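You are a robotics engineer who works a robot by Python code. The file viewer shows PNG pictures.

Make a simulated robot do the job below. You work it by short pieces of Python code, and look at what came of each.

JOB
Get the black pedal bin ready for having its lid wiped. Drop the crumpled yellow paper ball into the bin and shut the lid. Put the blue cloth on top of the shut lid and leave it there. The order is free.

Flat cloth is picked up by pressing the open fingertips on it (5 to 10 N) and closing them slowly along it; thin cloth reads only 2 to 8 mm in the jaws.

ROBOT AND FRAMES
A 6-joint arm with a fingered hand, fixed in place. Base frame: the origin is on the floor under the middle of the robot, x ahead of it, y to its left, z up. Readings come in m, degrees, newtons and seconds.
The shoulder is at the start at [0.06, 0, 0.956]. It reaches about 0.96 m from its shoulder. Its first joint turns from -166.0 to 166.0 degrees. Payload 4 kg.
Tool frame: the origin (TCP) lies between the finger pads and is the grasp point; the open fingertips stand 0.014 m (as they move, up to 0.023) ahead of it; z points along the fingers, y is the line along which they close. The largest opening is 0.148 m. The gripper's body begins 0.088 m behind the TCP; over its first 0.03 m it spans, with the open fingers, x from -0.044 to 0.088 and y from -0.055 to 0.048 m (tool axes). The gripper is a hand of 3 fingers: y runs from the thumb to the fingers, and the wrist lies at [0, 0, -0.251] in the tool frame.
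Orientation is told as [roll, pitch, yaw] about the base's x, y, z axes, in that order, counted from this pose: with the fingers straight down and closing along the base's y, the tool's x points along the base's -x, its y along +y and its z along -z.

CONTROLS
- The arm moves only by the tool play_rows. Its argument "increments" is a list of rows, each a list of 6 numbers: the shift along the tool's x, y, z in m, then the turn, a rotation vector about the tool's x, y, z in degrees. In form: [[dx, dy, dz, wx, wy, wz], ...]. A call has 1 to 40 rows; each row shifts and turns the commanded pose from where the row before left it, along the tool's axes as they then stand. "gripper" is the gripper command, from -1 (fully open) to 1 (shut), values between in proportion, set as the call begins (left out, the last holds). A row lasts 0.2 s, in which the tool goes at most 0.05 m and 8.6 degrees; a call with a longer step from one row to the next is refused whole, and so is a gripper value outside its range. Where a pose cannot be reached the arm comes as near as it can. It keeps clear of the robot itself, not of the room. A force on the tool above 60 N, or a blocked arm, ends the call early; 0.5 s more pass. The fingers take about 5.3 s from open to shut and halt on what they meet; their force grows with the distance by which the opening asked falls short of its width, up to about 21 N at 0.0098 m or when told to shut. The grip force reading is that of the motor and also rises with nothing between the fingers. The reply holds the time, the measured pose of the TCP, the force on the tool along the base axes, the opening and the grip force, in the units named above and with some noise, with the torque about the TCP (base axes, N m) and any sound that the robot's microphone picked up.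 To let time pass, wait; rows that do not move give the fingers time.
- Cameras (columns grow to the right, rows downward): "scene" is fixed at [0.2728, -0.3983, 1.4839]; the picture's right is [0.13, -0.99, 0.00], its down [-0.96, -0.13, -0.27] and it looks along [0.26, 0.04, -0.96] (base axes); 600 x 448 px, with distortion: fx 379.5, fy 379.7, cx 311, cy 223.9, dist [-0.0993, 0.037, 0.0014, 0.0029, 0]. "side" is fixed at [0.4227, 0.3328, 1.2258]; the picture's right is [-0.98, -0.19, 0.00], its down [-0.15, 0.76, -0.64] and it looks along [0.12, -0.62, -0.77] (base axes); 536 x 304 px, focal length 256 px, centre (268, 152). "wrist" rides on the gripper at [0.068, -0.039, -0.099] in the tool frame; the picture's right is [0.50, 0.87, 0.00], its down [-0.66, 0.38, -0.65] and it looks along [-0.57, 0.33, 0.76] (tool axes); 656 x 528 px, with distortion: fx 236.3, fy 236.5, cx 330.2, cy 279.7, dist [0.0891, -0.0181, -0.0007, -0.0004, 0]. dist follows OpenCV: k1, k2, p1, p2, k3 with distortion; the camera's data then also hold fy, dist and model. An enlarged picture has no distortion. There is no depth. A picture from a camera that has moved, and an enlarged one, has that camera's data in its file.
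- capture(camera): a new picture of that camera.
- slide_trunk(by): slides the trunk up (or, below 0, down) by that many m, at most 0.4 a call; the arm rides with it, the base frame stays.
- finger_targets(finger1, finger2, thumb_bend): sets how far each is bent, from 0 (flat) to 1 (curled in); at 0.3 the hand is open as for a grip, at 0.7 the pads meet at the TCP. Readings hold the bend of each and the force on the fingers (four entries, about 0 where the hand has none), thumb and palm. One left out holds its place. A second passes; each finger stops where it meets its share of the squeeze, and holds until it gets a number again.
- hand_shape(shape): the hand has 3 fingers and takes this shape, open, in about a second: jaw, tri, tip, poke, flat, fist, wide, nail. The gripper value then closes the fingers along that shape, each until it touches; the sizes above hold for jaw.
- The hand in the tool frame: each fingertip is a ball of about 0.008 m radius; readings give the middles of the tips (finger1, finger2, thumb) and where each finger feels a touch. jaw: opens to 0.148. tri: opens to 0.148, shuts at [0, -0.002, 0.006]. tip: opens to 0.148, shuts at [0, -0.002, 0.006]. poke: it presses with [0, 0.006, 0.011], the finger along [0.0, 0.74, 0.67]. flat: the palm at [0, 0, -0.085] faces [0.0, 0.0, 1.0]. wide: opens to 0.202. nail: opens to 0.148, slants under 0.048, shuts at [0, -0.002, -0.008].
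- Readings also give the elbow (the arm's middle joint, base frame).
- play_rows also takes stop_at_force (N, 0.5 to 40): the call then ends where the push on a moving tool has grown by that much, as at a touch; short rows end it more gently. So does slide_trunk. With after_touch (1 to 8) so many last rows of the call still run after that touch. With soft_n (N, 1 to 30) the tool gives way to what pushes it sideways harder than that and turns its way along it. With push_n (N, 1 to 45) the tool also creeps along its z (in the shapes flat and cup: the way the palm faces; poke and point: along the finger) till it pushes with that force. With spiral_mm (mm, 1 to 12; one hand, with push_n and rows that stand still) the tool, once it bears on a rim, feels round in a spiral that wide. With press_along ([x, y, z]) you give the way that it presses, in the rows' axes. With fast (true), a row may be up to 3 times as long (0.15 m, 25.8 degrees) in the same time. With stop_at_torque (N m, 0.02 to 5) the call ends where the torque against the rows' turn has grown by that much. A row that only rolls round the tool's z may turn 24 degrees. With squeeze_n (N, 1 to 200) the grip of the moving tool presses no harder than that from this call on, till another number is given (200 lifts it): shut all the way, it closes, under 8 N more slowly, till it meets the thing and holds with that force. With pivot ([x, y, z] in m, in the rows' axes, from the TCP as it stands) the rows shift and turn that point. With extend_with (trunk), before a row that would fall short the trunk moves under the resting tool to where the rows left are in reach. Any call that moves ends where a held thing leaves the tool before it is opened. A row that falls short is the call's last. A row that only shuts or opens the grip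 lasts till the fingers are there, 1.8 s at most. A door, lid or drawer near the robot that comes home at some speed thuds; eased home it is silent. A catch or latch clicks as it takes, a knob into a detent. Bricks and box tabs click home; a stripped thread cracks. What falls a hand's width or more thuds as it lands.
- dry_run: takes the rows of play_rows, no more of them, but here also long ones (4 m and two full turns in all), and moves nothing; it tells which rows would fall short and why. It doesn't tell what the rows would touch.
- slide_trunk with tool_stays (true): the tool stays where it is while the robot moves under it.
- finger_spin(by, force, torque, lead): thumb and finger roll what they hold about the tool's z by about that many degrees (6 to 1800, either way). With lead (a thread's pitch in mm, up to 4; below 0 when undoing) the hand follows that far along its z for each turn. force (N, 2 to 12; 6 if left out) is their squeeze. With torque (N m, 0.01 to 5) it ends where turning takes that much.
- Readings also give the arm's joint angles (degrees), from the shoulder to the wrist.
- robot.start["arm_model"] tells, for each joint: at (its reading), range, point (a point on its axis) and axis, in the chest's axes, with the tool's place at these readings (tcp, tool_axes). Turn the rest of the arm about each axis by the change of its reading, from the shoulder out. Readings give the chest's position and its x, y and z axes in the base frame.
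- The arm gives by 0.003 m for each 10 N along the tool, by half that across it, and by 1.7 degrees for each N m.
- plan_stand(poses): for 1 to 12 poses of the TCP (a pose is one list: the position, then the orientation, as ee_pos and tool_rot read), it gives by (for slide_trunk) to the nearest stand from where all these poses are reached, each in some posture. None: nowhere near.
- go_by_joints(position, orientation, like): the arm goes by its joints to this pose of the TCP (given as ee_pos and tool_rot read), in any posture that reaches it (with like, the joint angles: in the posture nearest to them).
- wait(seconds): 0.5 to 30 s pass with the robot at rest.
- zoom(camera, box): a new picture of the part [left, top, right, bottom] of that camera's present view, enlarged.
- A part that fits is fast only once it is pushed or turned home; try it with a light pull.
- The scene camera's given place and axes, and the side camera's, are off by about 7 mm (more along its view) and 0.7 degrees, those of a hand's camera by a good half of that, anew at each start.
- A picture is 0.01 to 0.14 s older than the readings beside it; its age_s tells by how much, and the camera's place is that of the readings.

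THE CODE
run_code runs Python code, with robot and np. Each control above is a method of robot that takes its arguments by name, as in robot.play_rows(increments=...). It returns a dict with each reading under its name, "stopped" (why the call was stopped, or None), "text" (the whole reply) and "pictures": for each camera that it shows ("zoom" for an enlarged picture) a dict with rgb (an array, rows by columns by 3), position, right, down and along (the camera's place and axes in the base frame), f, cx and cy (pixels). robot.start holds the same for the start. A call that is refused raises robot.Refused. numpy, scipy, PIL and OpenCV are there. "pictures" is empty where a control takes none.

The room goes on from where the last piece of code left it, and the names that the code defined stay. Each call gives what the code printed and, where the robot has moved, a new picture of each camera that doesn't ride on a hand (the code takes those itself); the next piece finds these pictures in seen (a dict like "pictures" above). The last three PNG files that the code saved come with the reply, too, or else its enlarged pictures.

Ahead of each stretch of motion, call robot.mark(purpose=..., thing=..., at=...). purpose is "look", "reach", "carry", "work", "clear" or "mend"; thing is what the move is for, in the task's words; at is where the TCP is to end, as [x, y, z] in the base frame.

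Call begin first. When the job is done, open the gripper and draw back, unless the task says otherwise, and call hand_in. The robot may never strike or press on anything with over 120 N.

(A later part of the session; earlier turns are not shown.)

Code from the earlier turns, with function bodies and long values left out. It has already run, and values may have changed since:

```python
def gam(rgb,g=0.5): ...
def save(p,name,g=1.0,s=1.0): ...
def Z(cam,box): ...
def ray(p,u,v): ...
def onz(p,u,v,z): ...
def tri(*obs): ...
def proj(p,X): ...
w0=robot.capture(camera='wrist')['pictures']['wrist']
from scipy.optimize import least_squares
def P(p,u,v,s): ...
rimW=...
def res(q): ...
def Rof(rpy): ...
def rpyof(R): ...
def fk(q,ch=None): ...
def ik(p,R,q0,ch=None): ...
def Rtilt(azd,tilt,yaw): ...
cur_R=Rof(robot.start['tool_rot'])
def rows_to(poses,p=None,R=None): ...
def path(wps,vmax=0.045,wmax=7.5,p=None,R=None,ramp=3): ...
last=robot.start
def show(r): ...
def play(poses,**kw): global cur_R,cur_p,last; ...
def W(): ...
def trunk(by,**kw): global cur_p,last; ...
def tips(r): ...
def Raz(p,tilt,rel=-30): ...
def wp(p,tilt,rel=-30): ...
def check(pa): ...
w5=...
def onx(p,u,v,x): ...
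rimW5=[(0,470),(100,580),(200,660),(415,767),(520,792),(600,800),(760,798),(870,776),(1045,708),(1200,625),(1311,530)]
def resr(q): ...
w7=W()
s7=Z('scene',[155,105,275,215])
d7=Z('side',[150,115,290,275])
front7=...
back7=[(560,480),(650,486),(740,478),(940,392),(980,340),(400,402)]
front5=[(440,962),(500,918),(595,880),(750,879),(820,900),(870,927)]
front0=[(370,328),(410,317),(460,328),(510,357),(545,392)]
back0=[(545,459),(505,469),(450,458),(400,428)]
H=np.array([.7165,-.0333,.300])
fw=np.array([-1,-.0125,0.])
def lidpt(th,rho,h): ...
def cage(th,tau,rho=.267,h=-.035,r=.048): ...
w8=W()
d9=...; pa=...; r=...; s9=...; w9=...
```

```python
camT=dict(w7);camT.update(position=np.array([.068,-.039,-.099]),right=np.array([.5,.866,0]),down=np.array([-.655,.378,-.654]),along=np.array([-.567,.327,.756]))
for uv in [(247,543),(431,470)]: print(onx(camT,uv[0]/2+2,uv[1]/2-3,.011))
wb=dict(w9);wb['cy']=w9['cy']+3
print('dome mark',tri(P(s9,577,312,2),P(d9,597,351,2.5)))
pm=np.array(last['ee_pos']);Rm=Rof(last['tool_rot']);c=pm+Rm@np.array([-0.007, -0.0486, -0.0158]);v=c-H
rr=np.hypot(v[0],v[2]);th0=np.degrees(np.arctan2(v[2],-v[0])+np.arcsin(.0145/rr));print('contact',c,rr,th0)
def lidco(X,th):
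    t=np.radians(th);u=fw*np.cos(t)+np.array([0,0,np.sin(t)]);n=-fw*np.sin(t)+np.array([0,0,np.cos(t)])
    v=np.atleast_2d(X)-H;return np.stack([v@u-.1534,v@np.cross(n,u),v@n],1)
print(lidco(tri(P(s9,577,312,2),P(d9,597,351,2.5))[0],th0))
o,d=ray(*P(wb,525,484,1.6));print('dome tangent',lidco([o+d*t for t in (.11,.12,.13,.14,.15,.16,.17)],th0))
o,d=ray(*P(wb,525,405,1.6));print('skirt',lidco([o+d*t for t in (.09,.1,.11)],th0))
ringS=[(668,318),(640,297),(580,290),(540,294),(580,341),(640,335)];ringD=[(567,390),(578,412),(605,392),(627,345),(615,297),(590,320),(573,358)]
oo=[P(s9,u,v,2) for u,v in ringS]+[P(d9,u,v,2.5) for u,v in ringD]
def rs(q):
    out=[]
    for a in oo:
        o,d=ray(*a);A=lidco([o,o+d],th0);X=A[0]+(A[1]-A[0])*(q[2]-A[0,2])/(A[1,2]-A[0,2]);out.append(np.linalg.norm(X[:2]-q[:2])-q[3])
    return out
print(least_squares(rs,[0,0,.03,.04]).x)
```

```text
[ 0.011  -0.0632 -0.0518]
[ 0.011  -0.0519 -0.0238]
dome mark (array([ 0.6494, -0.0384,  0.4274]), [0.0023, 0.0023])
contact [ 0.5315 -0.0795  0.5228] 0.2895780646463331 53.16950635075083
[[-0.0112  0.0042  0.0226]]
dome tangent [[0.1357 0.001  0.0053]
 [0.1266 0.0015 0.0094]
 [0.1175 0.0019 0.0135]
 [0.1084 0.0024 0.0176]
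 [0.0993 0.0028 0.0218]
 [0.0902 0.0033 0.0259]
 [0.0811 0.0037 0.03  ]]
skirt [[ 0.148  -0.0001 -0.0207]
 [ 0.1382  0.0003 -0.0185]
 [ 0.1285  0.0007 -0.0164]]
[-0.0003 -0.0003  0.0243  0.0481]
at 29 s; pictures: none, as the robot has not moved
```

```python
C=lidpt(0,.1534,0)
def tipat(Rr,z,tau,r=.048):
    F=np.r_[(C+fw*np.sqrt(Rr**2-(.866*r)**2))[:2],z];R=Raz(F,tau,-26)
    return (F-R@np.array([.433*r,-.25*r,.0055]),R)
wps=[cage(50,17.5,.268,-.035),cage(40,20,.270,-.037),cage(30,22,.273,-.040),cage(20,24,.276,-.043),cage(14,24,.279,-.045),tipat(.139,.306,24)]
pa=path(wps,vmax=.016,ramp=2)+[tipat(*a,24) for a in [(.143,.301),(.146,.298),(.148,.296),(.150,.294),(.152,.293),(.154,.292),(.157,.292),(.162,.293),(.170,.297)]]
check(pa)
fing=np.array([[.0645,-.049],[.0535,-.020],[.048,.0055]]);ff=np.concatenate([np.linspace(fing[0],fing[1],15),np.linspace(fing[1],fing[2],25)])
for p,R in pa:
    pts=np.concatenate([p+np.c_[ff[:,0]*a,ff[:,0]*b,ff[:,1]]@R.T for a,b in ((.866,.5),(0,-1))])
    for th in np.arange(56,-.1,-.1):
        L=lidco(pts,th)
        if np.hypot(np.hypot(L[:,0],L[:,1])-.1433,L[:,2]+.0145).min()<.009:break
    rim=np.hypot(np.maximum(0,np.linalg.norm(pts[:,:2]-C[:2],axis=1)-.139),np.maximum(0,pts[:,2]-.289)).min()-.009
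    print(round(th,1),'rim clear',round(rim,4),'tip inside',round(.152-np.hypot(*L[-1,:2]),4))
```

```text
[ 0.55  -0.036  0.506] [  4.  34.   0. 120.  -3.  11. -65.] 0.0 [ 0.479 -0.031  0.746]
[ 0.538 -0.036  0.495] [  4.  34.   0. 124.  -2.   5. -63.] 0.0 [ 0.463 -0.03   0.734]
[ 0.527 -0.036  0.484] [  4.  35.   0. 127.  16.  -0. -78.] 0.0 [ 0.448 -0.03   0.721]
[ 0.517 -0.037  0.472] [  5.  36.   0. 129.   2.  -6. -62.] 0.0 [ 0.434 -0.03   0.708]
[ 0.507 -0.037  0.459] [  5.  38.   0. 132.   3. -11. -61.] 0.0 [ 0.422 -0.029  0.695]
[ 0.498 -0.037  0.446] [  5.  39.   0. 134.   4. -16. -59.] 0.0 [ 0.41  -0.029  0.681]
[ 0.489 -0.037  0.433] [  5.  41.   0. 136.   6. -21. -58.] 0.0 [ 0.399 -0.029  0.666]
[ 0.482 -0.037  0.419] [  5.  44.   0. 137.   7. -27. -56.] 0.0 [ 0.389 -0.029  0.651]
[ 0.475 -0.037  0.404] [  5.  47.   0. 139.   8. -32. -55.] 0.0 [ 0.379 -0.028  0.636]
[ 0.469 -0.037  0.39 ] [  5.  49.   0. 139.  10. -37. -53.] 0.0 [ 0.37  -0.028  0.62 ]
[ 0.464 -0.037  0.375] [  5.  52.   0. 140.  11. -42. -52.] 0.0 [ 0.363 -0.028  0.604]
[ 0.46  -0.037  0.359] [  5.  55.   0. 140.  12. -45. -51.] 0.0 [ 0.358 -0.028  0.588]
[ 0.456 -0.037  0.344] [  5.  58.   0. 139.  13. -48. -50.] 0.0 [ 0.354 -0.028  0.573]
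[ 0.452 -0.037  0.328] [  5.  61.   0. 139.  14. -51. -50.] 0.0 [ 0.351 -0.027  0.557]
[ 0.45  -0.037  0.321] [  5.  63.   0. 138.  14. -52. -50.] 0.0 [ 0.349 -0.027  0.55 ]
[ 0.446 -0.037  0.316] [  5.  64.   0. 138.  14. -54. -50.] 0.0 [ 0.344 -0.027  0.545]
[ 0.443 -0.037  0.313] [  6.  64.   0. 139.  15. -55. -49.] 0.0 [ 0.341 -0.027  0.542]
[ 0.441 -0.037  0.311] [  6.  65.   0. 139.  15. -55. -49.] 0.0 [ 0.339 -0.027  0.54 ]
[ 0.439 -0.037  0.309] [  6.  65.   0. 139.  15. -56. -49.] 0.0 [ 0.337 -0.027  0.538]
[ 0.437 -0.037  0.308] [  6.  65.   0. 139.  15. -57. -49.] 0.0 [ 0.335 -0.027  0.537]
[ 0.435 -0.037  0.307] [  6.  66.   0. 139.  15. -57. -49.] 0.0 [ 0.333 -0.027  0.536]
[ 0.431 -0.038  0.307] [  6.  66.   0. 140.  16. -58. -48.] 0.0 [ 0.33  -0.027  0.536]
[ 0.426 -0.038  0.308] [  6.  66.   0. 141.  16. -59. -48.] 0.0 [ 0.325 -0.027  0.537]
[ 0.418 -0.038  0.312] [  6.  66.   0. 143.  17. -61. -47.] 0.0 [ 0.317 -0.027  0.541]
24 every row is in reach
fingertips at the last pose, as now bent (base frame): [[0.398, 0.006, 0.297], [0.463, -0.038, 0.327], [0.394, -0.078, 0.299]]
52.3 rim clear 0.1948 tip inside 0.0288
49.1 rim clear 0.1838 tip inside 0.0281
45.9 rim clear 0.172 tip inside 0.0276
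42.7 rim clear 0.1598 tip inside 0.0268
39.5 rim clear 0.147 tip inside 0.026
36.3 rim clear 0.1337 tip inside 0.025
33.1 rim clear 0.1201 tip inside 0.0239
30.0 rim clear 0.1059 tip inside 0.0229
26.8 rim clear 0.0912 tip inside 0.022
23.6 rim clear 0.0762 tip inside 0.0211
20.4 rim clear 0.061 tip inside 0.02
17.2 rim clear 0.0457 tip inside 0.0186
14.1 rim clear 0.0302 tip inside 0.0171
10.6 rim clear 0.0147 tip inside 0.0146
8.7 rim clear 0.0068 tip inside 0.0132
6.7 rim clear 0.002 tip inside 0.0087
5.3 rim clear 0.0003 tip inside 0.0053
4.4 rim clear 0.0001 tip inside 0.003
3.4 rim clear 0.0007 tip inside 0.0007
2.5 rim clear 0.0023 tip inside -0.0016
1.7 rim clear 0.004 tip inside -0.0038
-0.0 rim clear 0.0069 tip inside -0.0072
-0.0 rim clear 0.012 tip inside -0.0123
-0.0 rim clear 0.0204 tip inside -0.0204
at 29 s; pictures: scene, side
```

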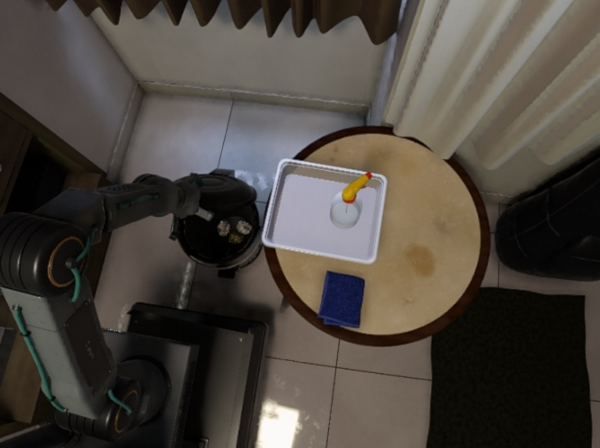

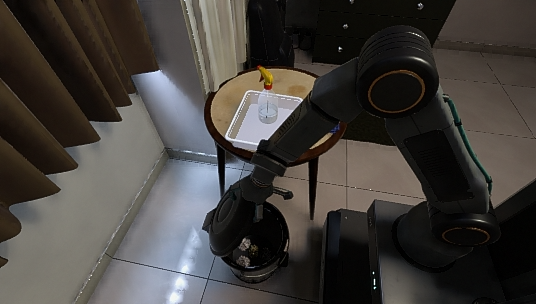

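```python
wps[-1]=tipat(.138,.311,24)
robot.mark(purpose='work',thing='lid of the black pedal bin',at=[.43,-.038,.31])
last=robot.finger_targets(finger2=0.22);print(last['bend'],last['fingertips'],last['finger forces'])
pa=path(wps,vmax=.016,ramp=2)
r=play(pa)
print(tips(r),np.linalg.norm(tips(r)[:,:2]-C[:2],axis=1))
w10=W();save(w10,'a.png',0.5,1.6)
s10=Z('scene',[140,160,290,300]);save(s10,'b.png',0.45,2)
d10=Z('side',[190,165,340,295]);save(d10,'c.png',0.5,2.5)
```

```text
[0.48, 0.38, 0.48] [[0.0421, 0.024, 0.0044], [-0.0577, 0.0341, 0.0046], [-0.0006, -0.049, 0.0055]] [0.0, 0.0, 0.0, 0.1, 0.3, 0.0]
time_s: 34.4
ee_pos: [0.4479, -0.0355, 0.3287]
tool_rot: [11.1, -21.2, -34.1]
ft_force: [0.3, -0.4, -0.5]
ft_torque: [-0.02, -0.03, 0.0]
gripper_width: 0.0695
gripper_force: 0.5
shape: fingers
bend: [0.48, 0.23, 0.44]
finger forces: [0.1, 0.0, 0.0, 0.0, 0.4, 0.1]
fingertips: [[0.0427, 0.0236, 0.0046], [-0.0775, 0.0446, 0.0028], [-0.0006, -0.049, 0.0055]]
touch: [-, -, [-0.0062, -0.0466, -0.0045]]
joint angles: [5.0, 60.9, 0.0, 139.4, 13.7, -51.4, -49.6]
elbow: [0.4212, -0.0285, 0.8614]
joints allow a turn about the tool's z of: [220.0, -120.0]
trunk travel left (down, up): [-0.137, 0.453]
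chest position: [0.0004, 0.0005, 0.7065]
chest axes: [[1.0, 0.0, -0.0006], [0.0, 1.0, -0.0003], [0.0006, 0.0003, 1.0]]
cmd [ 0.4512 -0.0371  0.3258] [ 11.0439 -21.4428 -33.7638]
[[ 0.4284  0.0067  0.3133]
 [ 0.5308 -0.0381  0.3622]
 [ 0.4264 -0.0778  0.3151]] [0.1411 0.0324 0.1431]
at 34 s; pictures: scene, side, a.png, b.png, c.png
```

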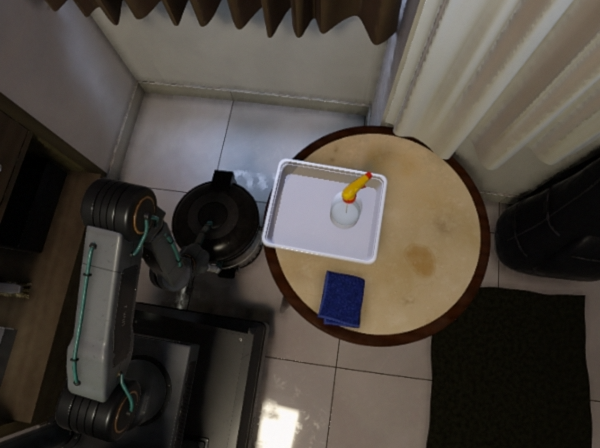

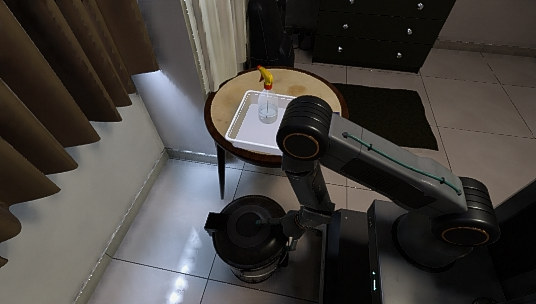

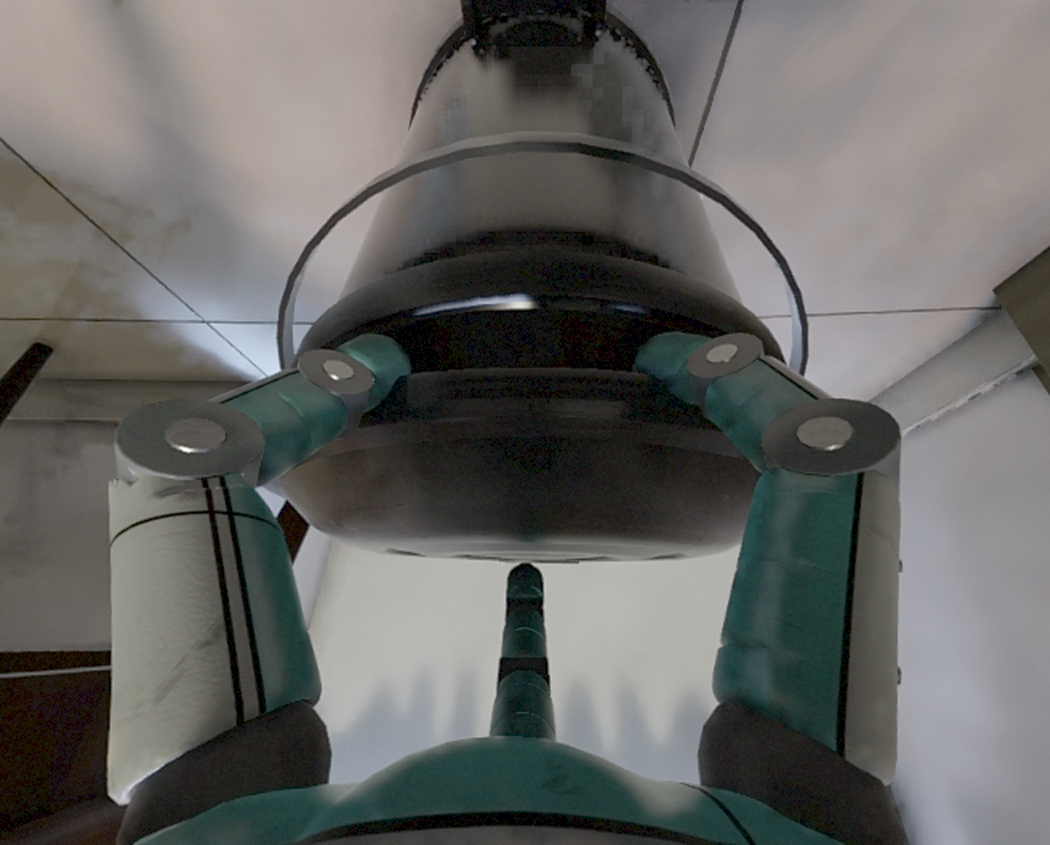

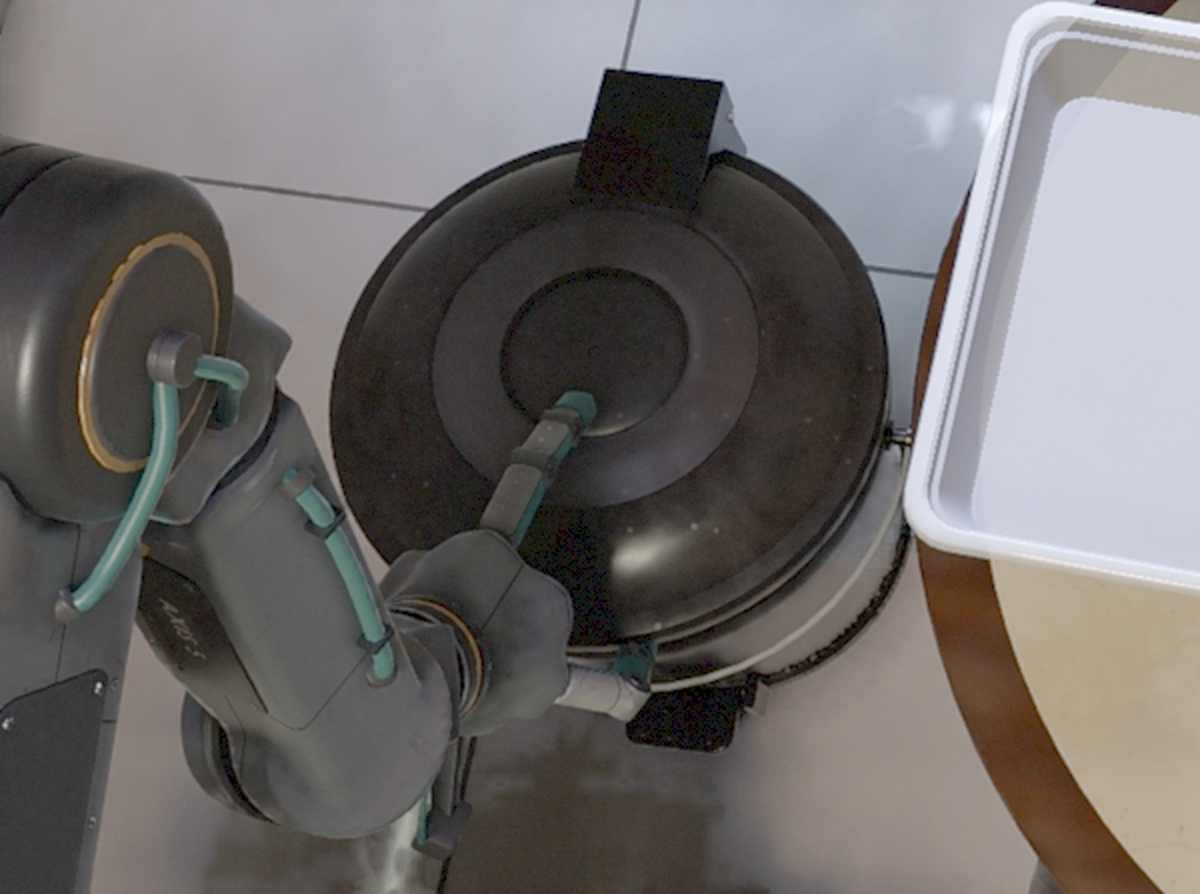

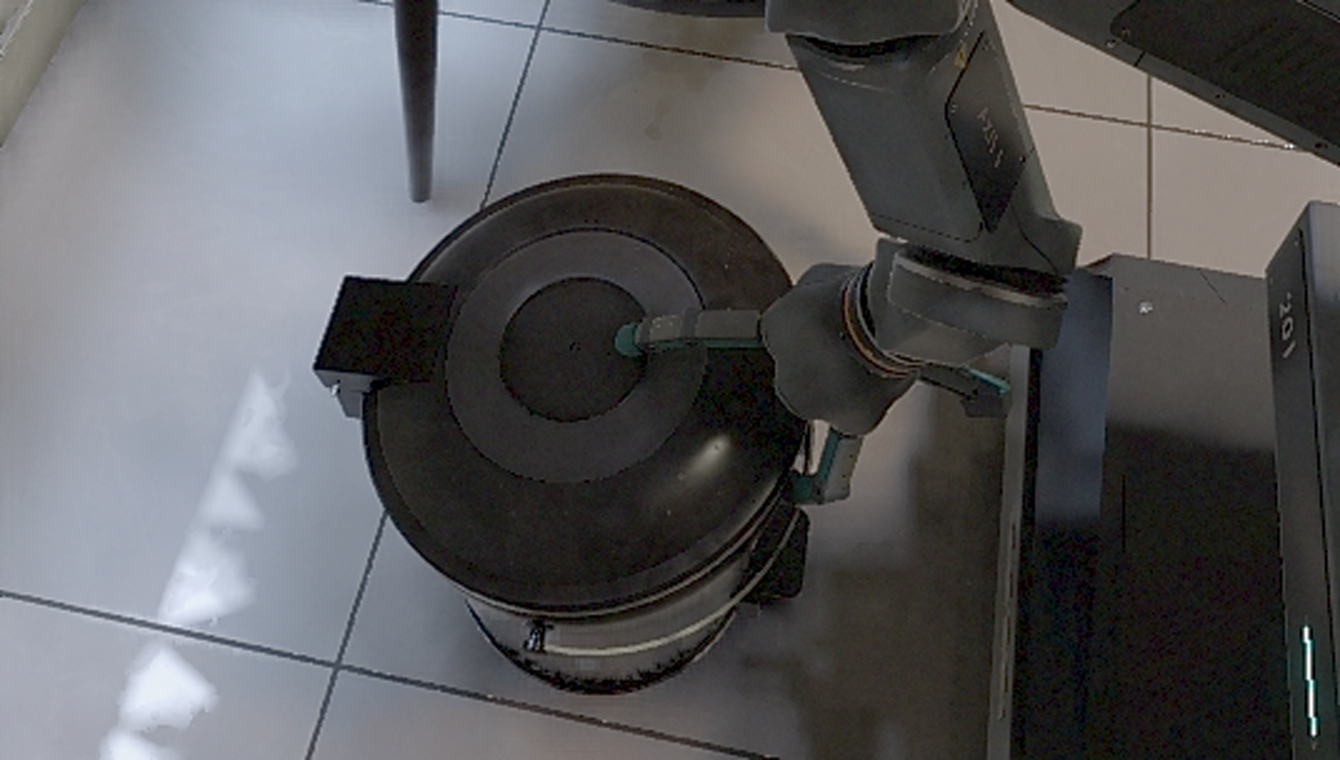

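```python
cur_p=np.array(last['ee_pos'])
pa=[tipat(*a) for a in [(.142,.309,24.5),(.143,.304,25),(.145,.300,25.5),(.147,.298,25.5),(.149,.296,25.5),(.151,.294,25.5),(.153,.293,25.5),(.156,.293,25.5),(.160,.294,25),(.166,.298,24)]]
r=play(pa)
print(tips(r),np.linalg.norm(tips(r)[:,:2]-C[:2],axis=1))
w11=W();save(w11,'a.png',0.5,1.6)
s11=Z('scene',[140,160,290,300]);save(s11,'b.png',0.45,2)
d11=Z('side',[190,165,340,295]);save(d11,'c.png',0.5,2.5)
```

```text
time_s: 36.9
ee_pos: [0.4232, -0.0356, 0.312]
tool_rot: [11.2, -21.3, -34.3]
ft_force: [-0.4, -0.7, 0.2]
ft_torque: [0.01, 0.03, 0.0]
gripper_width: 0.0698
gripper_force: 0.0
shape: fingers
bend: [0.48, 0.22, 0.44]
finger forces: [0.0, 0.0, 0.0, 0.0, 0.0, 0.0]
fingertips: [[0.0427, 0.0236, 0.0046], [-0.0787, 0.0458, 0.0008], [-0.0006, -0.049, 0.0055]]
joint angles: [5.7, 65.3, 0.0, 141.9, 16.0, -59.7, -47.5]
elbow: [0.4314, -0.0353, 0.8361]
joints allow a turn about the tool's z of: [220.0, -120.0]
trunk travel left (down, up): [-0.137, 0.453]
chest position: [0.0004, 0.0005, 0.7065]
chest axes: [[1.0, 0.0, -0.0005], [0.0, 1.0, -0.0003], [0.0005, 0.0003, 1.0]]
cmd [ 0.4221 -0.0377  0.3128] [ 11.0439 -21.4428 -34.3024]
[[ 0.4039  0.0067  0.2966]
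 [ 0.5067 -0.038   0.3481]
 [ 0.4017 -0.0778  0.2983]] [0.1647 0.0564 0.167 ]
at 37 s; pictures: scene, side, a.png, b.png, c.png
```

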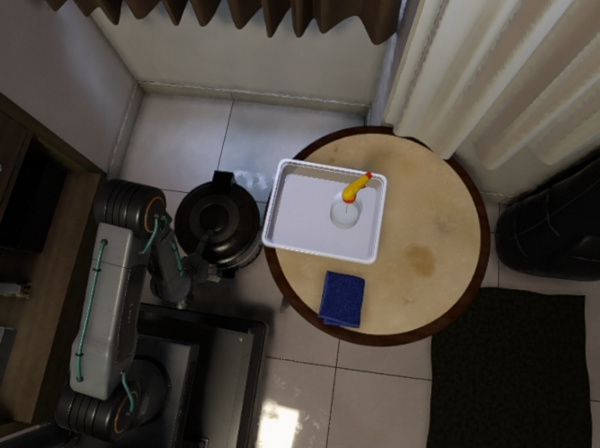

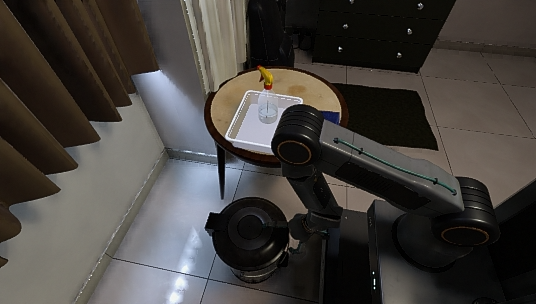

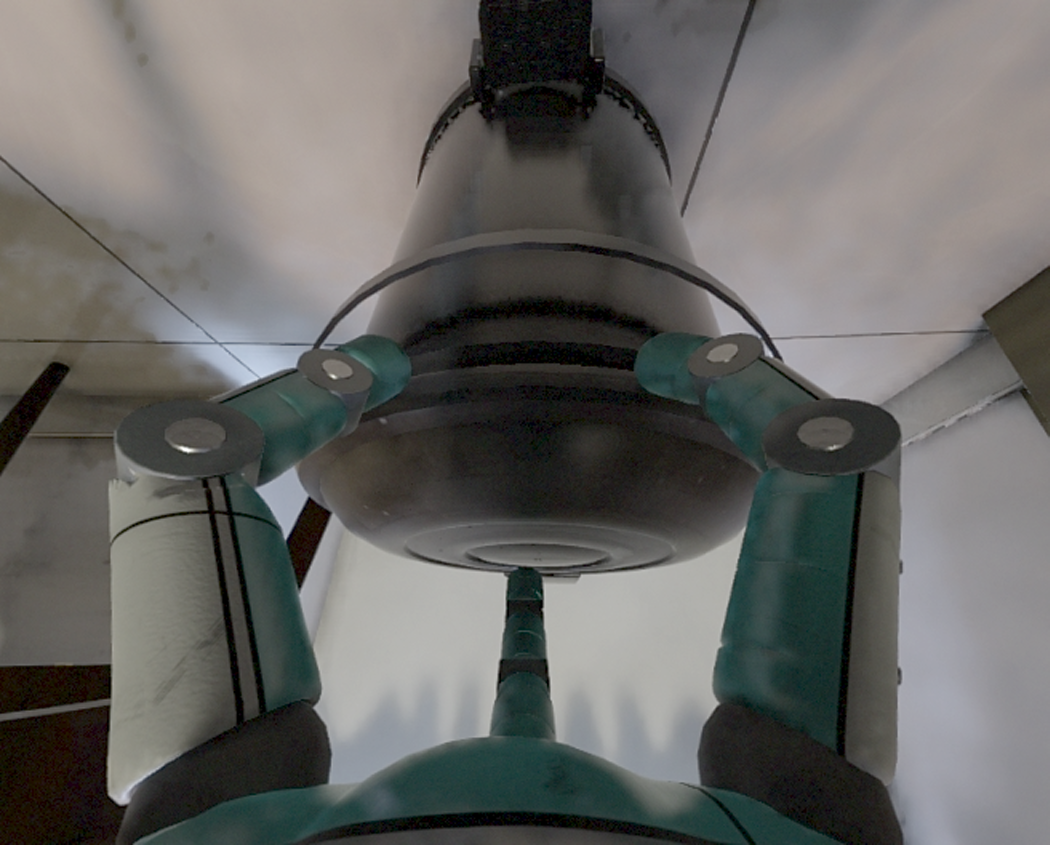

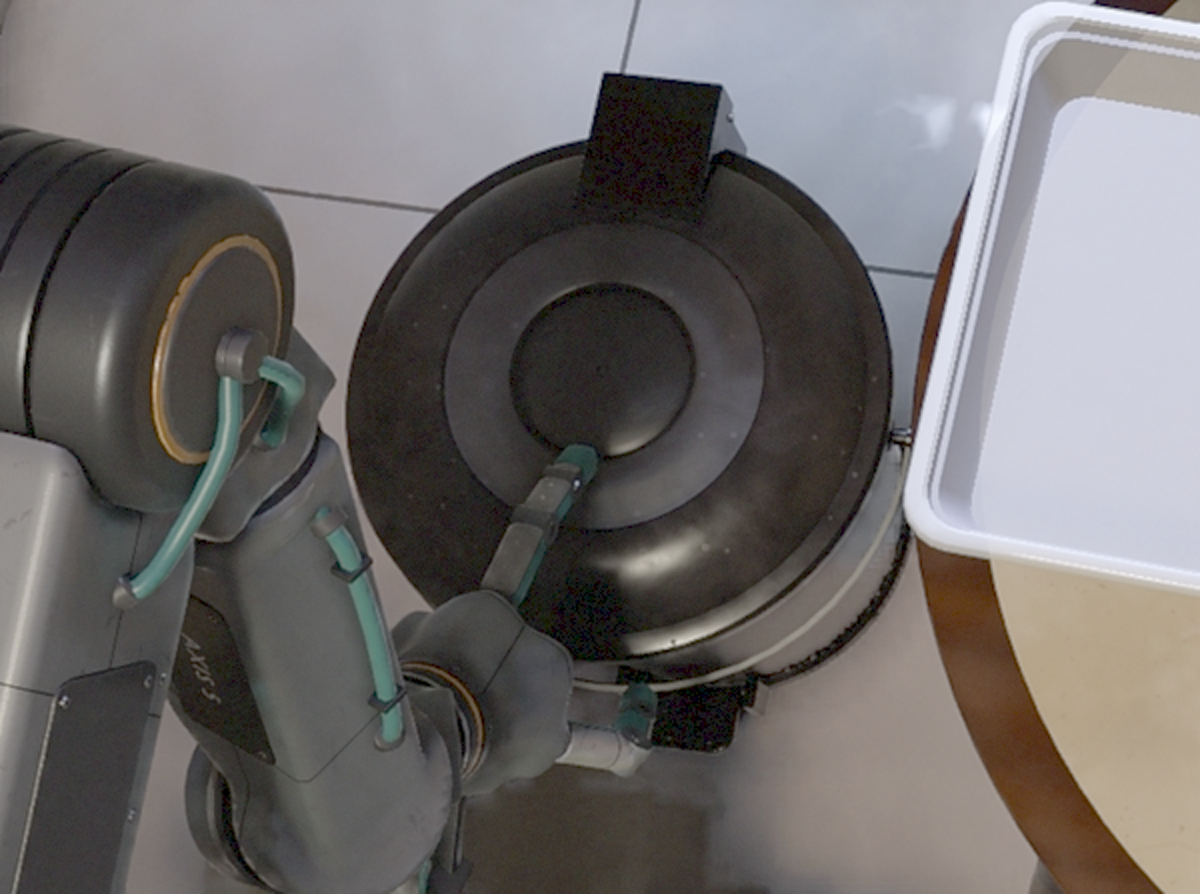

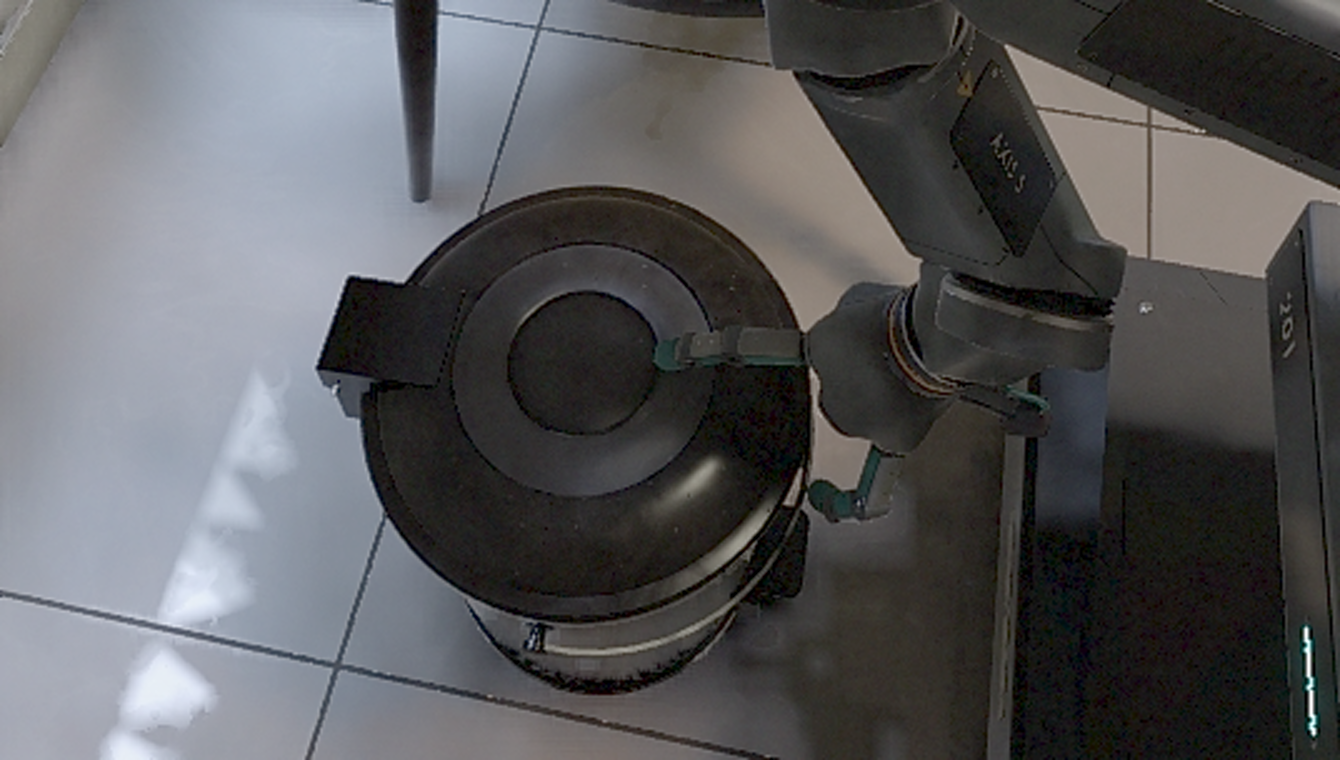

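```python
Rc=Rof((0,0,-64))
pa=path([wp((.425,-.043,.42),9,-26),wp((.41,-.115,.58),0,-22),((.37,-.32,.615),Rof((0,0,-57))),((.351,-.463,.565),Rc)])
check(pa)
```

```text
[ 0.423 -0.038  0.327] [  6.  61.   0. 142.  14. -53. -50.] 0.0 [ 0.331 -0.028  0.56 ]
[ 0.424 -0.039  0.356] [  6.  54.   0. 141.  10. -37. -54.] 0.0 [ 0.352 -0.03   0.596]
[ 0.425 -0.041  0.4  ] [  6.  45.   0. 139.   5. -17. -60.] 0.0 [ 0.378 -0.036  0.646]
[ 0.425 -0.046  0.443] [  7.  37.   0. 137.  -5.  -1. -58.] 0.0 [ 0.393 -0.043  0.692]
[ 0.422 -0.057  0.486] [  9.  30.   0. 135.  -2.  12. -69.] 0.0 [ 0.403 -0.055  0.736]
[ 0.419 -0.073  0.526] [ 12.  25.   0. 132.  -6.  25. -72.] 0.0 [ 0.409 -0.072  0.777]
[ 0.414 -0.096  0.563] [ 15.  20.   0. 129.  -9.  35. -76.] 0.0 [ 0.412 -0.095  0.814]
[ 0.407 -0.131  0.587] [ 21.  18.   0. 126. -11.  42. -80.] 0.0 [ 0.407 -0.131  0.837]
[ 0.398 -0.172  0.598] [ 27.  18.   0. 124. -12.  45. -83.] 0.0 [ 0.398 -0.173  0.849]
[ 0.389 -0.214  0.606] [ 33.  18.   0. 120. -12.  48. -87.] 0.0 [ 0.389 -0.215  0.857]
[ 0.381 -0.257  0.612] [ 39.  20.   0. 116. -13.  51. -89.] 0.0 [ 0.381 -0.257  0.862]
[ 0.373 -0.3    0.615] [ 44.  22.   0. 112. -14.  53. -92.] 0.0 [ 0.373 -0.3    0.865]
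[ 0.366 -0.343  0.613] [ 48.  26.   0. 106. -15.  56. -95.] 0.0 [ 0.366 -0.343  0.864]
[ 0.36  -0.385  0.603] [ 52.  30.   0. 101. -15.  58. -97.] 0.0 [ 0.361 -0.385  0.854]
[ 0.355 -0.425  0.586] [ 55.  35.   0.  95. -16.  58. -98.] 0.0 [ 0.355 -0.425  0.836]
[ 0.352 -0.45   0.572] [ 57.  38.   0.  91. -16.  59. -99.] 0.0 [ 0.352 -0.45   0.823]
[ 0.351 -0.463  0.565] [  58.   40.    0.   89.  -16.   60. -100.] 0.0 [ 0.351 -0.463  0.816]
17 every row is in reach
fingertips at the last pose, as now bent (base frame): [[0.355, -0.414, 0.558], [0.428, -0.514, 0.562], [0.308, -0.485, 0.557]]
at 37 s; pictures: scene, side
```

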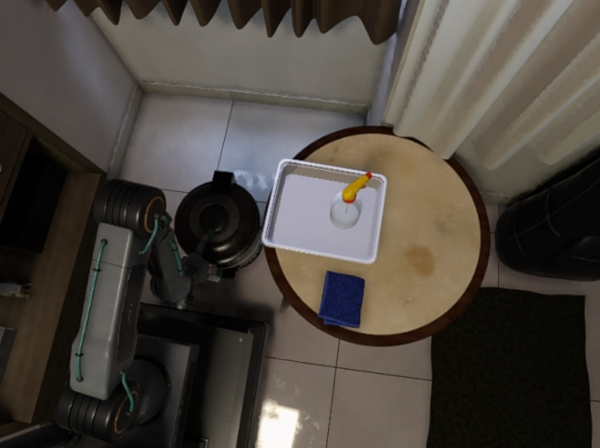

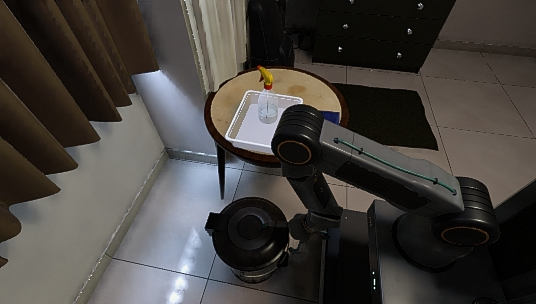

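```python
pa=path([wp((.425,-.042,.47),5,-26),wp((.41,-.115,.585),0,-22),((.37,-.32,.615),Rof((0,0,-57))),((.351,-.463,.565),Rc)])
t=robot.dry_run(increments=rows_to(pa))['text'];print(t)
if 'every row' in t:
    robot.mark(purpose='reach',thing='blue cloth',at=[.351,-.463,.505])
    r=play(pa,gripper=-0.9)
    w12=W();save(w12,'a.png',0.7,2)
    s12=Z('scene',[280,240,410,350]);save(s12,'b.png',0.6,1.6)
    d12=Z('side',[275,85,365,150]);save(d12,'c.png',0.6,2)
```

```text
every row is in reach
fingertips at the last pose, as now bent (base frame): [[0.355, -0.414, 0.558], [0.428, -0.514, 0.562], [0.308, -0.484, 0.557]]
time_s: 41.5
ee_pos: [0.3559, -0.4634, 0.5616]
tool_rot: [0.0, 0.1, -64.0]
ft_force: [-0.3, -0.1, -0.3]
ft_torque: [0.03, 0.0, 0.0]
gripper_width: 0.1407
gripper_force: 0.0
shape: jaw
bend: [0.32, 0.32, 0.32]
finger forces: [0.0, 0.0, 0.1, 0.1, 0.1, 0.0]
fingertips: [[0.068, 0.0392, 0.0062], [-0.0676, 0.039, 0.0061], [0.0001, -0.078, 0.006]]
joint angles: [57.5, 40.3, 0.0, 88.7, -15.9, 59.7, -99.5]
elbow: [0.2145, -0.2395, 0.9815]
joints allow a turn about the tool's z of: [270.0, -70.0]
trunk travel left (down, up): [-0.137, 0.453]
chest position: [-0.0004, -0.0002, 0.7054]
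chest axes: [[1.0, 0.0, -0.0001], [0.0, 1.0, 0.0006], [0.0001, -0.0006, 1.0]]
cmd [ 0.351 -0.463  0.565] [  0.   0. -64.]
at 41 s; pictures: scene, side, a.png, b.png, c.png
```

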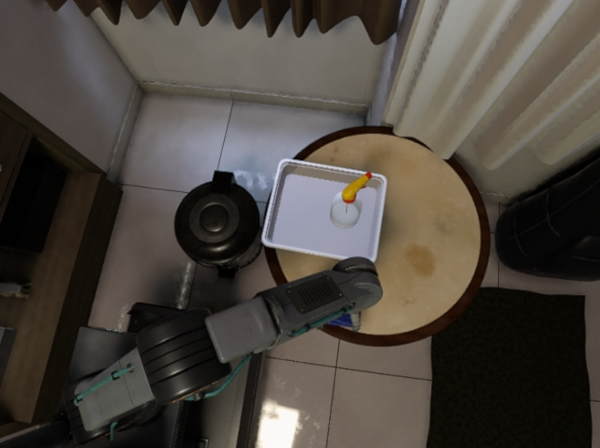

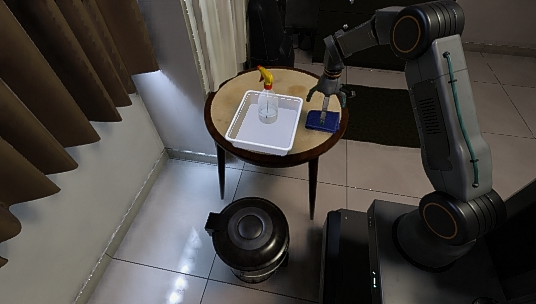

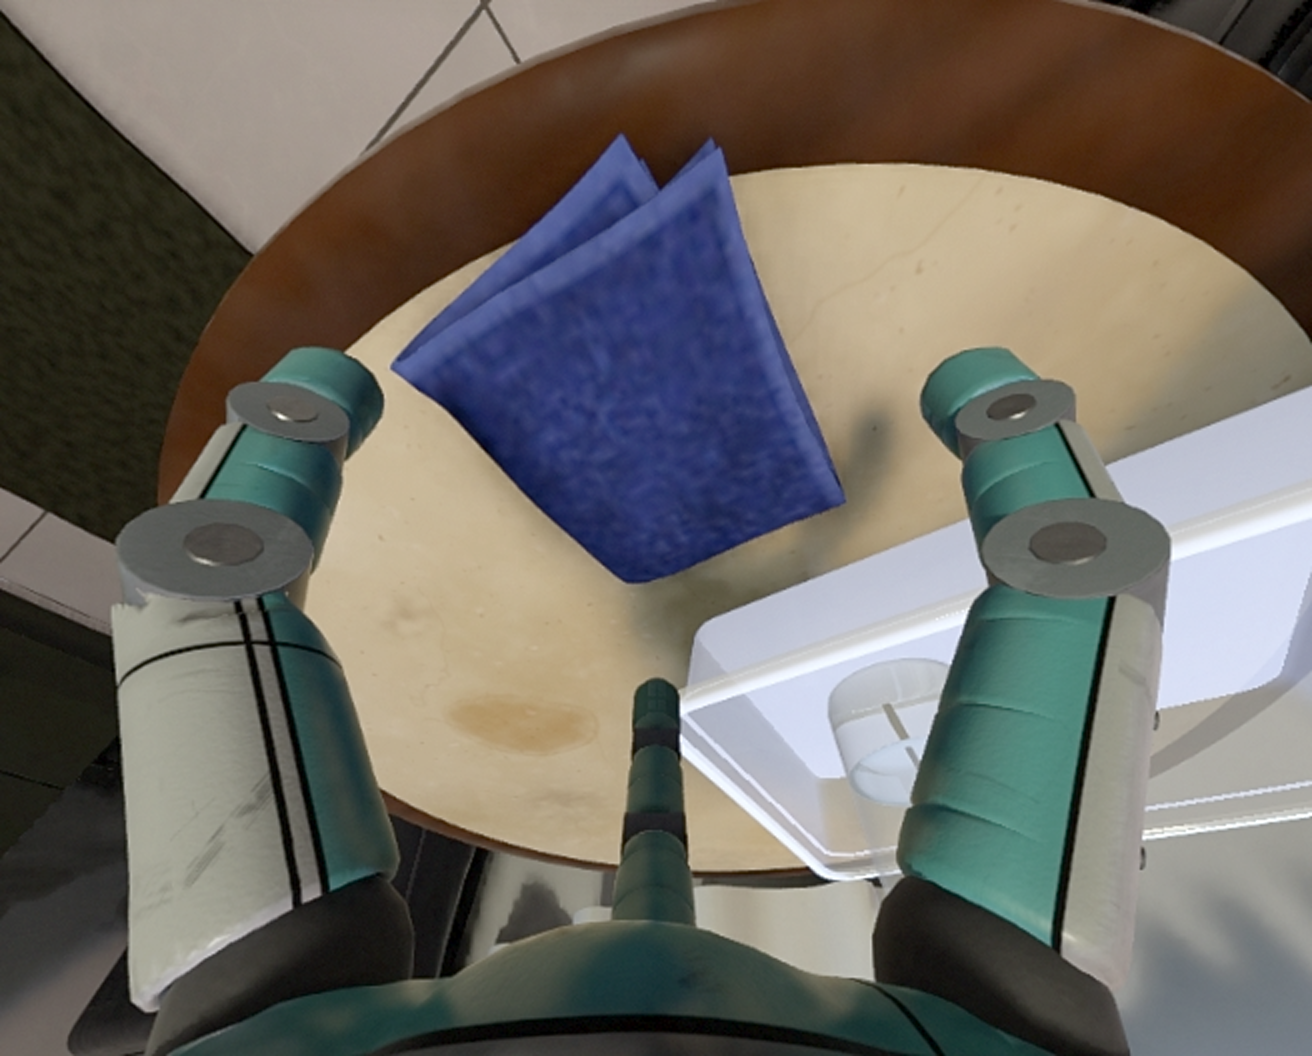

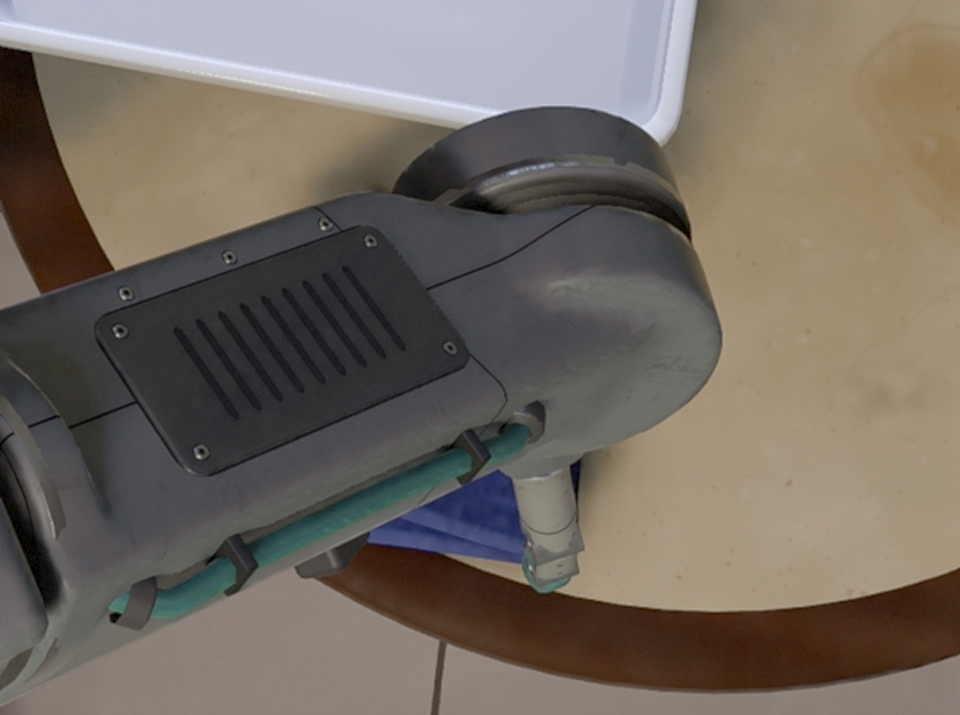

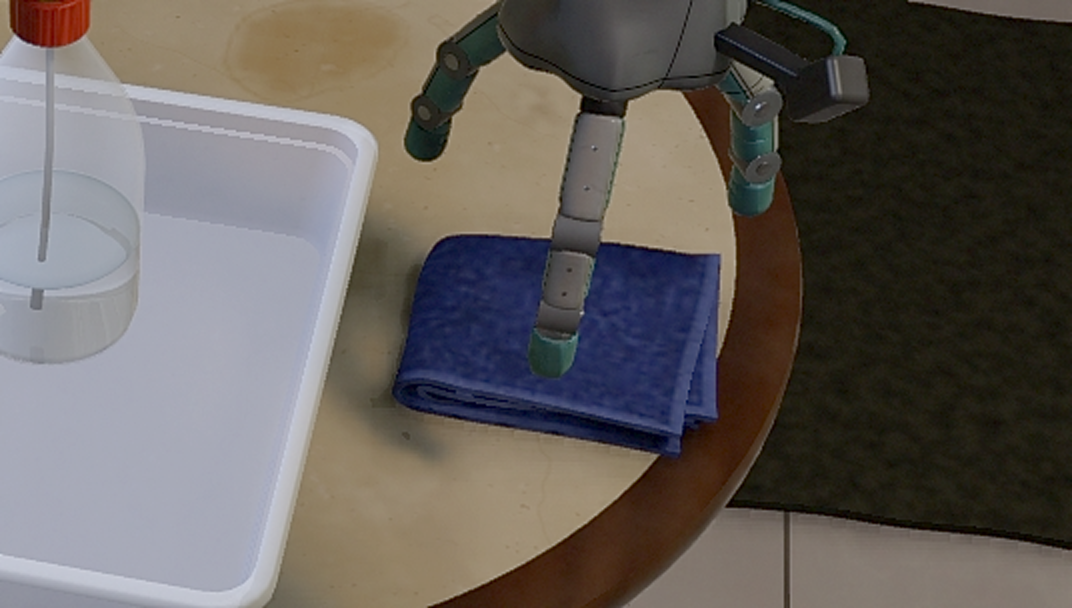

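```python
def wb(w):
    w=dict(w);w['cy']=w['cy']+3;return w
w=wb(w12)
print('near-left top',tri(P(w,721,147,2),P(d12,683,430,2)))
print('near-left bottom',tri(P(w,713,138,2),P(d12,680,454,2)))
print('near-right',tri(P(w,391,367,2),P(d12,719,256,2)))
print('2nd',tri(P(w,623,133,2),P(d12,717,417,2)))
print('far-left',tri(P(w,845,501,2),P(d12,393,388,2)))
print('far-right',onz(*P(w,630,583,2),.497),onz(*P(w,520,484,2),.497),onz(*P(w,440,402,2),.497),onz(*P(w,740,546,2),.5))
print('tray',onz(*P(w,720,688,2),.541),onz(*P(w,900,615,2),.541))
print(tips(last))
print('lid centre',tri(P(s11,602,370,2),P(d11,583,361,2.5),P(wb(w11),539,554,1.6)))
```

```text
near-left top (array([ 0.2994, -0.4087,  0.5022]), [0.0011, 0.0011])
near-left bottom (array([ 0.2977, -0.4086,  0.488 ]), [0.0011, 0.0011])
near-right (array([ 0.2866, -0.5194,  0.5041]), [0.0008, 0.0008])
2nd (array([ 0.2839, -0.4275,  0.4941]), [0.001, 0.001])
far-left (array([ 0.4207, -0.4174,  0.4957]), [0.0009, 0.0009])
far-right [ 0.4084 -0.5172  0.497 ] [ 0.3412 -0.5213  0.497 ] [ 0.303  -0.5205  0.497 ] [ 0.4153 -0.4629  0.5   ]
tray [ 0.4476 -0.4955  0.541 ] [ 0.4439 -0.4195  0.541 ]
[[ 0.3613 -0.3851  0.5555]
 [ 0.4206 -0.5071  0.5554]
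 [ 0.2857 -0.4975  0.5556]]
lid centre (array([ 0.5661, -0.0383,  0.321 ]), [0.0048, 0.0037, 0.0028])
at 41 s; pictures: none, as the robot has not moved
```

```python
cur_p=np.array(last['ee_pos'])
pa=[(np.array([.352,-.465,.548]),Rc),(np.array([.349,-.466,.532]),Rc),(np.array([.349,-.466,.511]),Rc)]+[(np.array([.349,-.466,z]),Rc) for z in (.508,.506,.5045,.503,.502,.501,.500)]
r=play(pa,gripper=-1,stop_at_force=4)
w13=W();save(w13,'a.png',0.7,1.6)
d13=Z('side',[275,85,365,150]);save(d13,'c.png',0.6,2)
```

```text
time_s: 45.2
ee_pos: [0.3454, -0.4659, 0.5012]
tool_rot: [0.0, 0.1, -64.0]
ft_force: [0.6, -0.5, 0.2]
ft_torque: [-0.02, -0.06, 0.02]
gripper_width: 0.148
gripper_force: 0.0
shape: jaw
bend: [0.3, 0.3, 0.3]
finger forces: [0.0, 0.1, 0.0, 0.0, 0.0, 0.0]
fingertips: [[0.0707, 0.041, 0.006], [-0.0713, 0.0408, 0.006], [0.0008, -0.0841, 0.0068]]
joint angles: [58.5, 45.2, 0.0, 91.7, -13.0, 50.0, -97.7]
elbow: [0.2197, -0.2593, 0.9562]
joints allow a turn about the tool's z of: [270.0, -70.0]
trunk travel left (down, up): [-0.137, 0.453]
chest position: [-0.0004, -0.0002, 0.7054]
chest axes: [[1.0, 0.0, -0.0001], [0.0, 1.0, 0.0006], [0.0001, -0.0006, 1.0]]
cmd [ 0.349 -0.466  0.5  ] [  0.   0. -64.]
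at 45 s; pictures: scene, side, a.png, c.png
```

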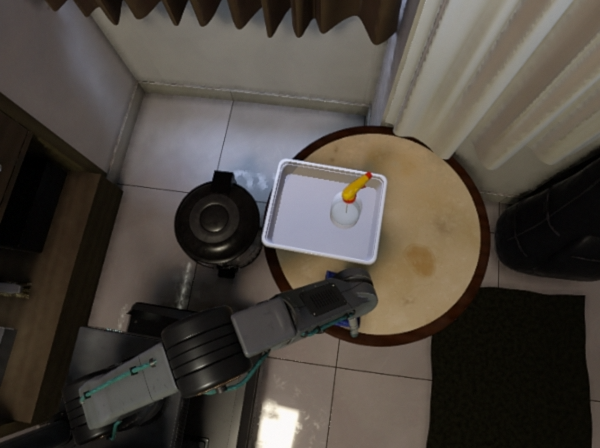

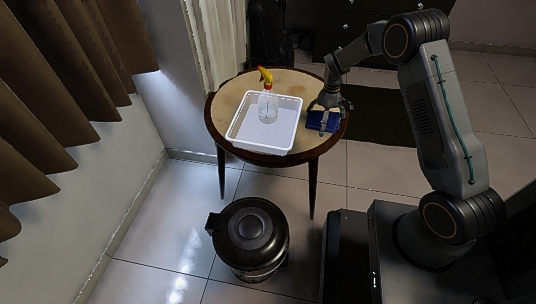

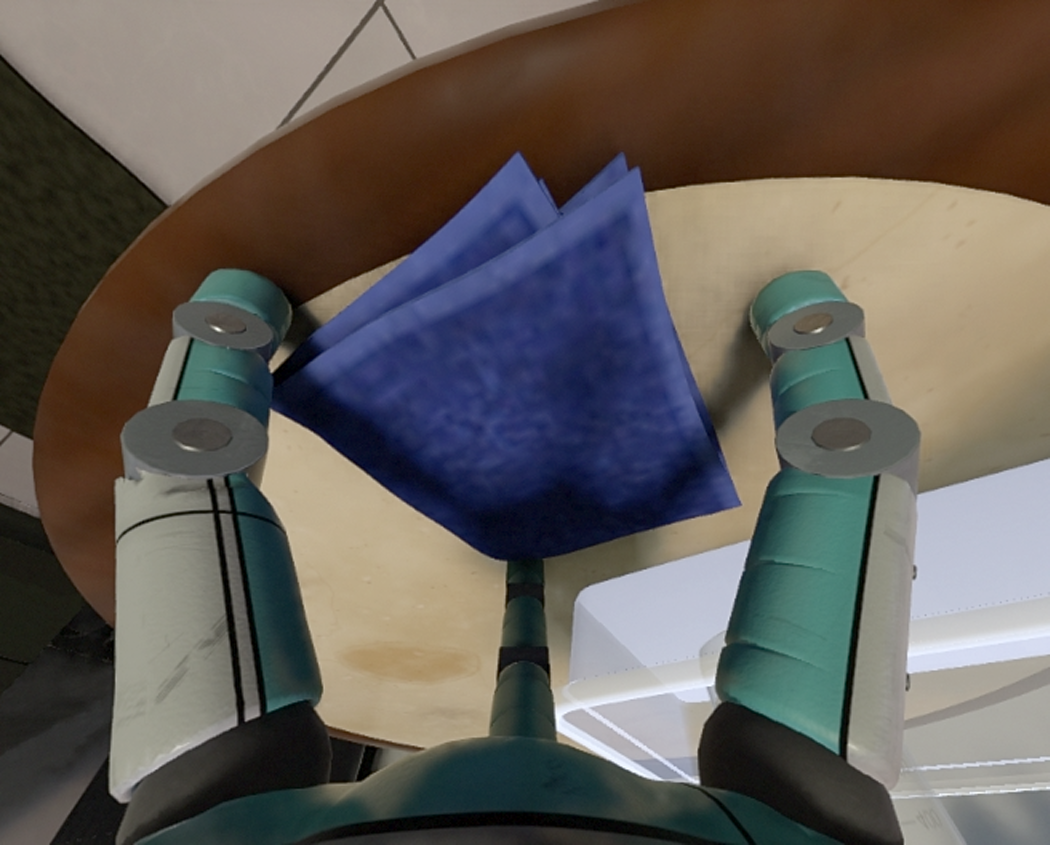

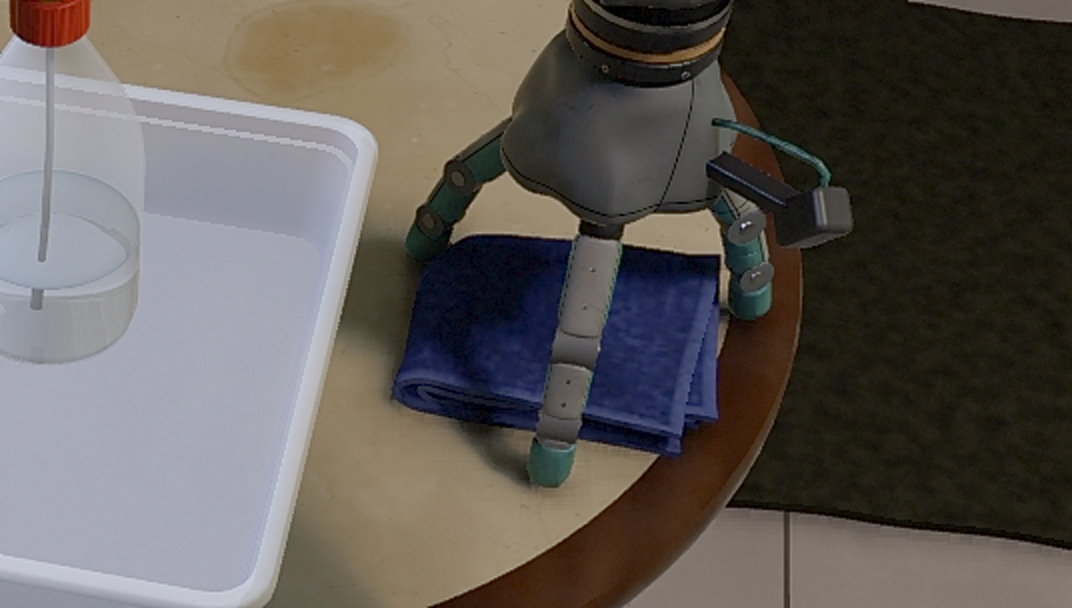

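```python
r=play([(cur_p,cur_R)]*14,gripper=0.3,push_n=3,squeeze_n=10)
w14=W();save(w14,'a.png',0.7,1.6)
d14=Z('side',[275,85,365,150]);save(d14,'c.png',0.6,2)
```

```text
time_s: 50.6
ee_pos: [0.3457, -0.4659, 0.5013]
tool_rot: [-0.1, 0.1, -64.0]
ft_force: [0.3, -0.3, 3.6]
mean force: [-0.09, 0.36, 3.39]
ft_torque: [0.0, 0.04, 0.01]
gripper_width: 0.0373
gripper_force: 0.7
shape: jaw
bend: [0.63, 0.63, 0.58]
finger forces: [0.0, 0.2, 0.1, 0.0, 0.1, 0.0]
fingertips: [[0.0191, 0.0107, 0.005], [-0.0186, 0.0114, 0.0057], [0.0001, -0.0294, 0.0054]]
joint angles: [58.4, 45.3, 0.0, 91.6, -13.2, 50.2, -97.6]
elbow: [0.2217, -0.2609, 0.9554]
joints allow a turn about the tool's z of: [270.0, -70.0]
trunk travel left (down, up): [-0.137, 0.453]
chest position: [-0.0005, -0.0002, 0.7054]
chest axes: [[1.0, 0.0, -0.0001], [0.0, 1.0, 0.0005], [0.0001, -0.0005, 1.0]]
cmd [ 0.3457 -0.4659  0.5013] [ -0.1   0.1 -64. ]
at 51 s; pictures: scene, side, a.png, c.png
```

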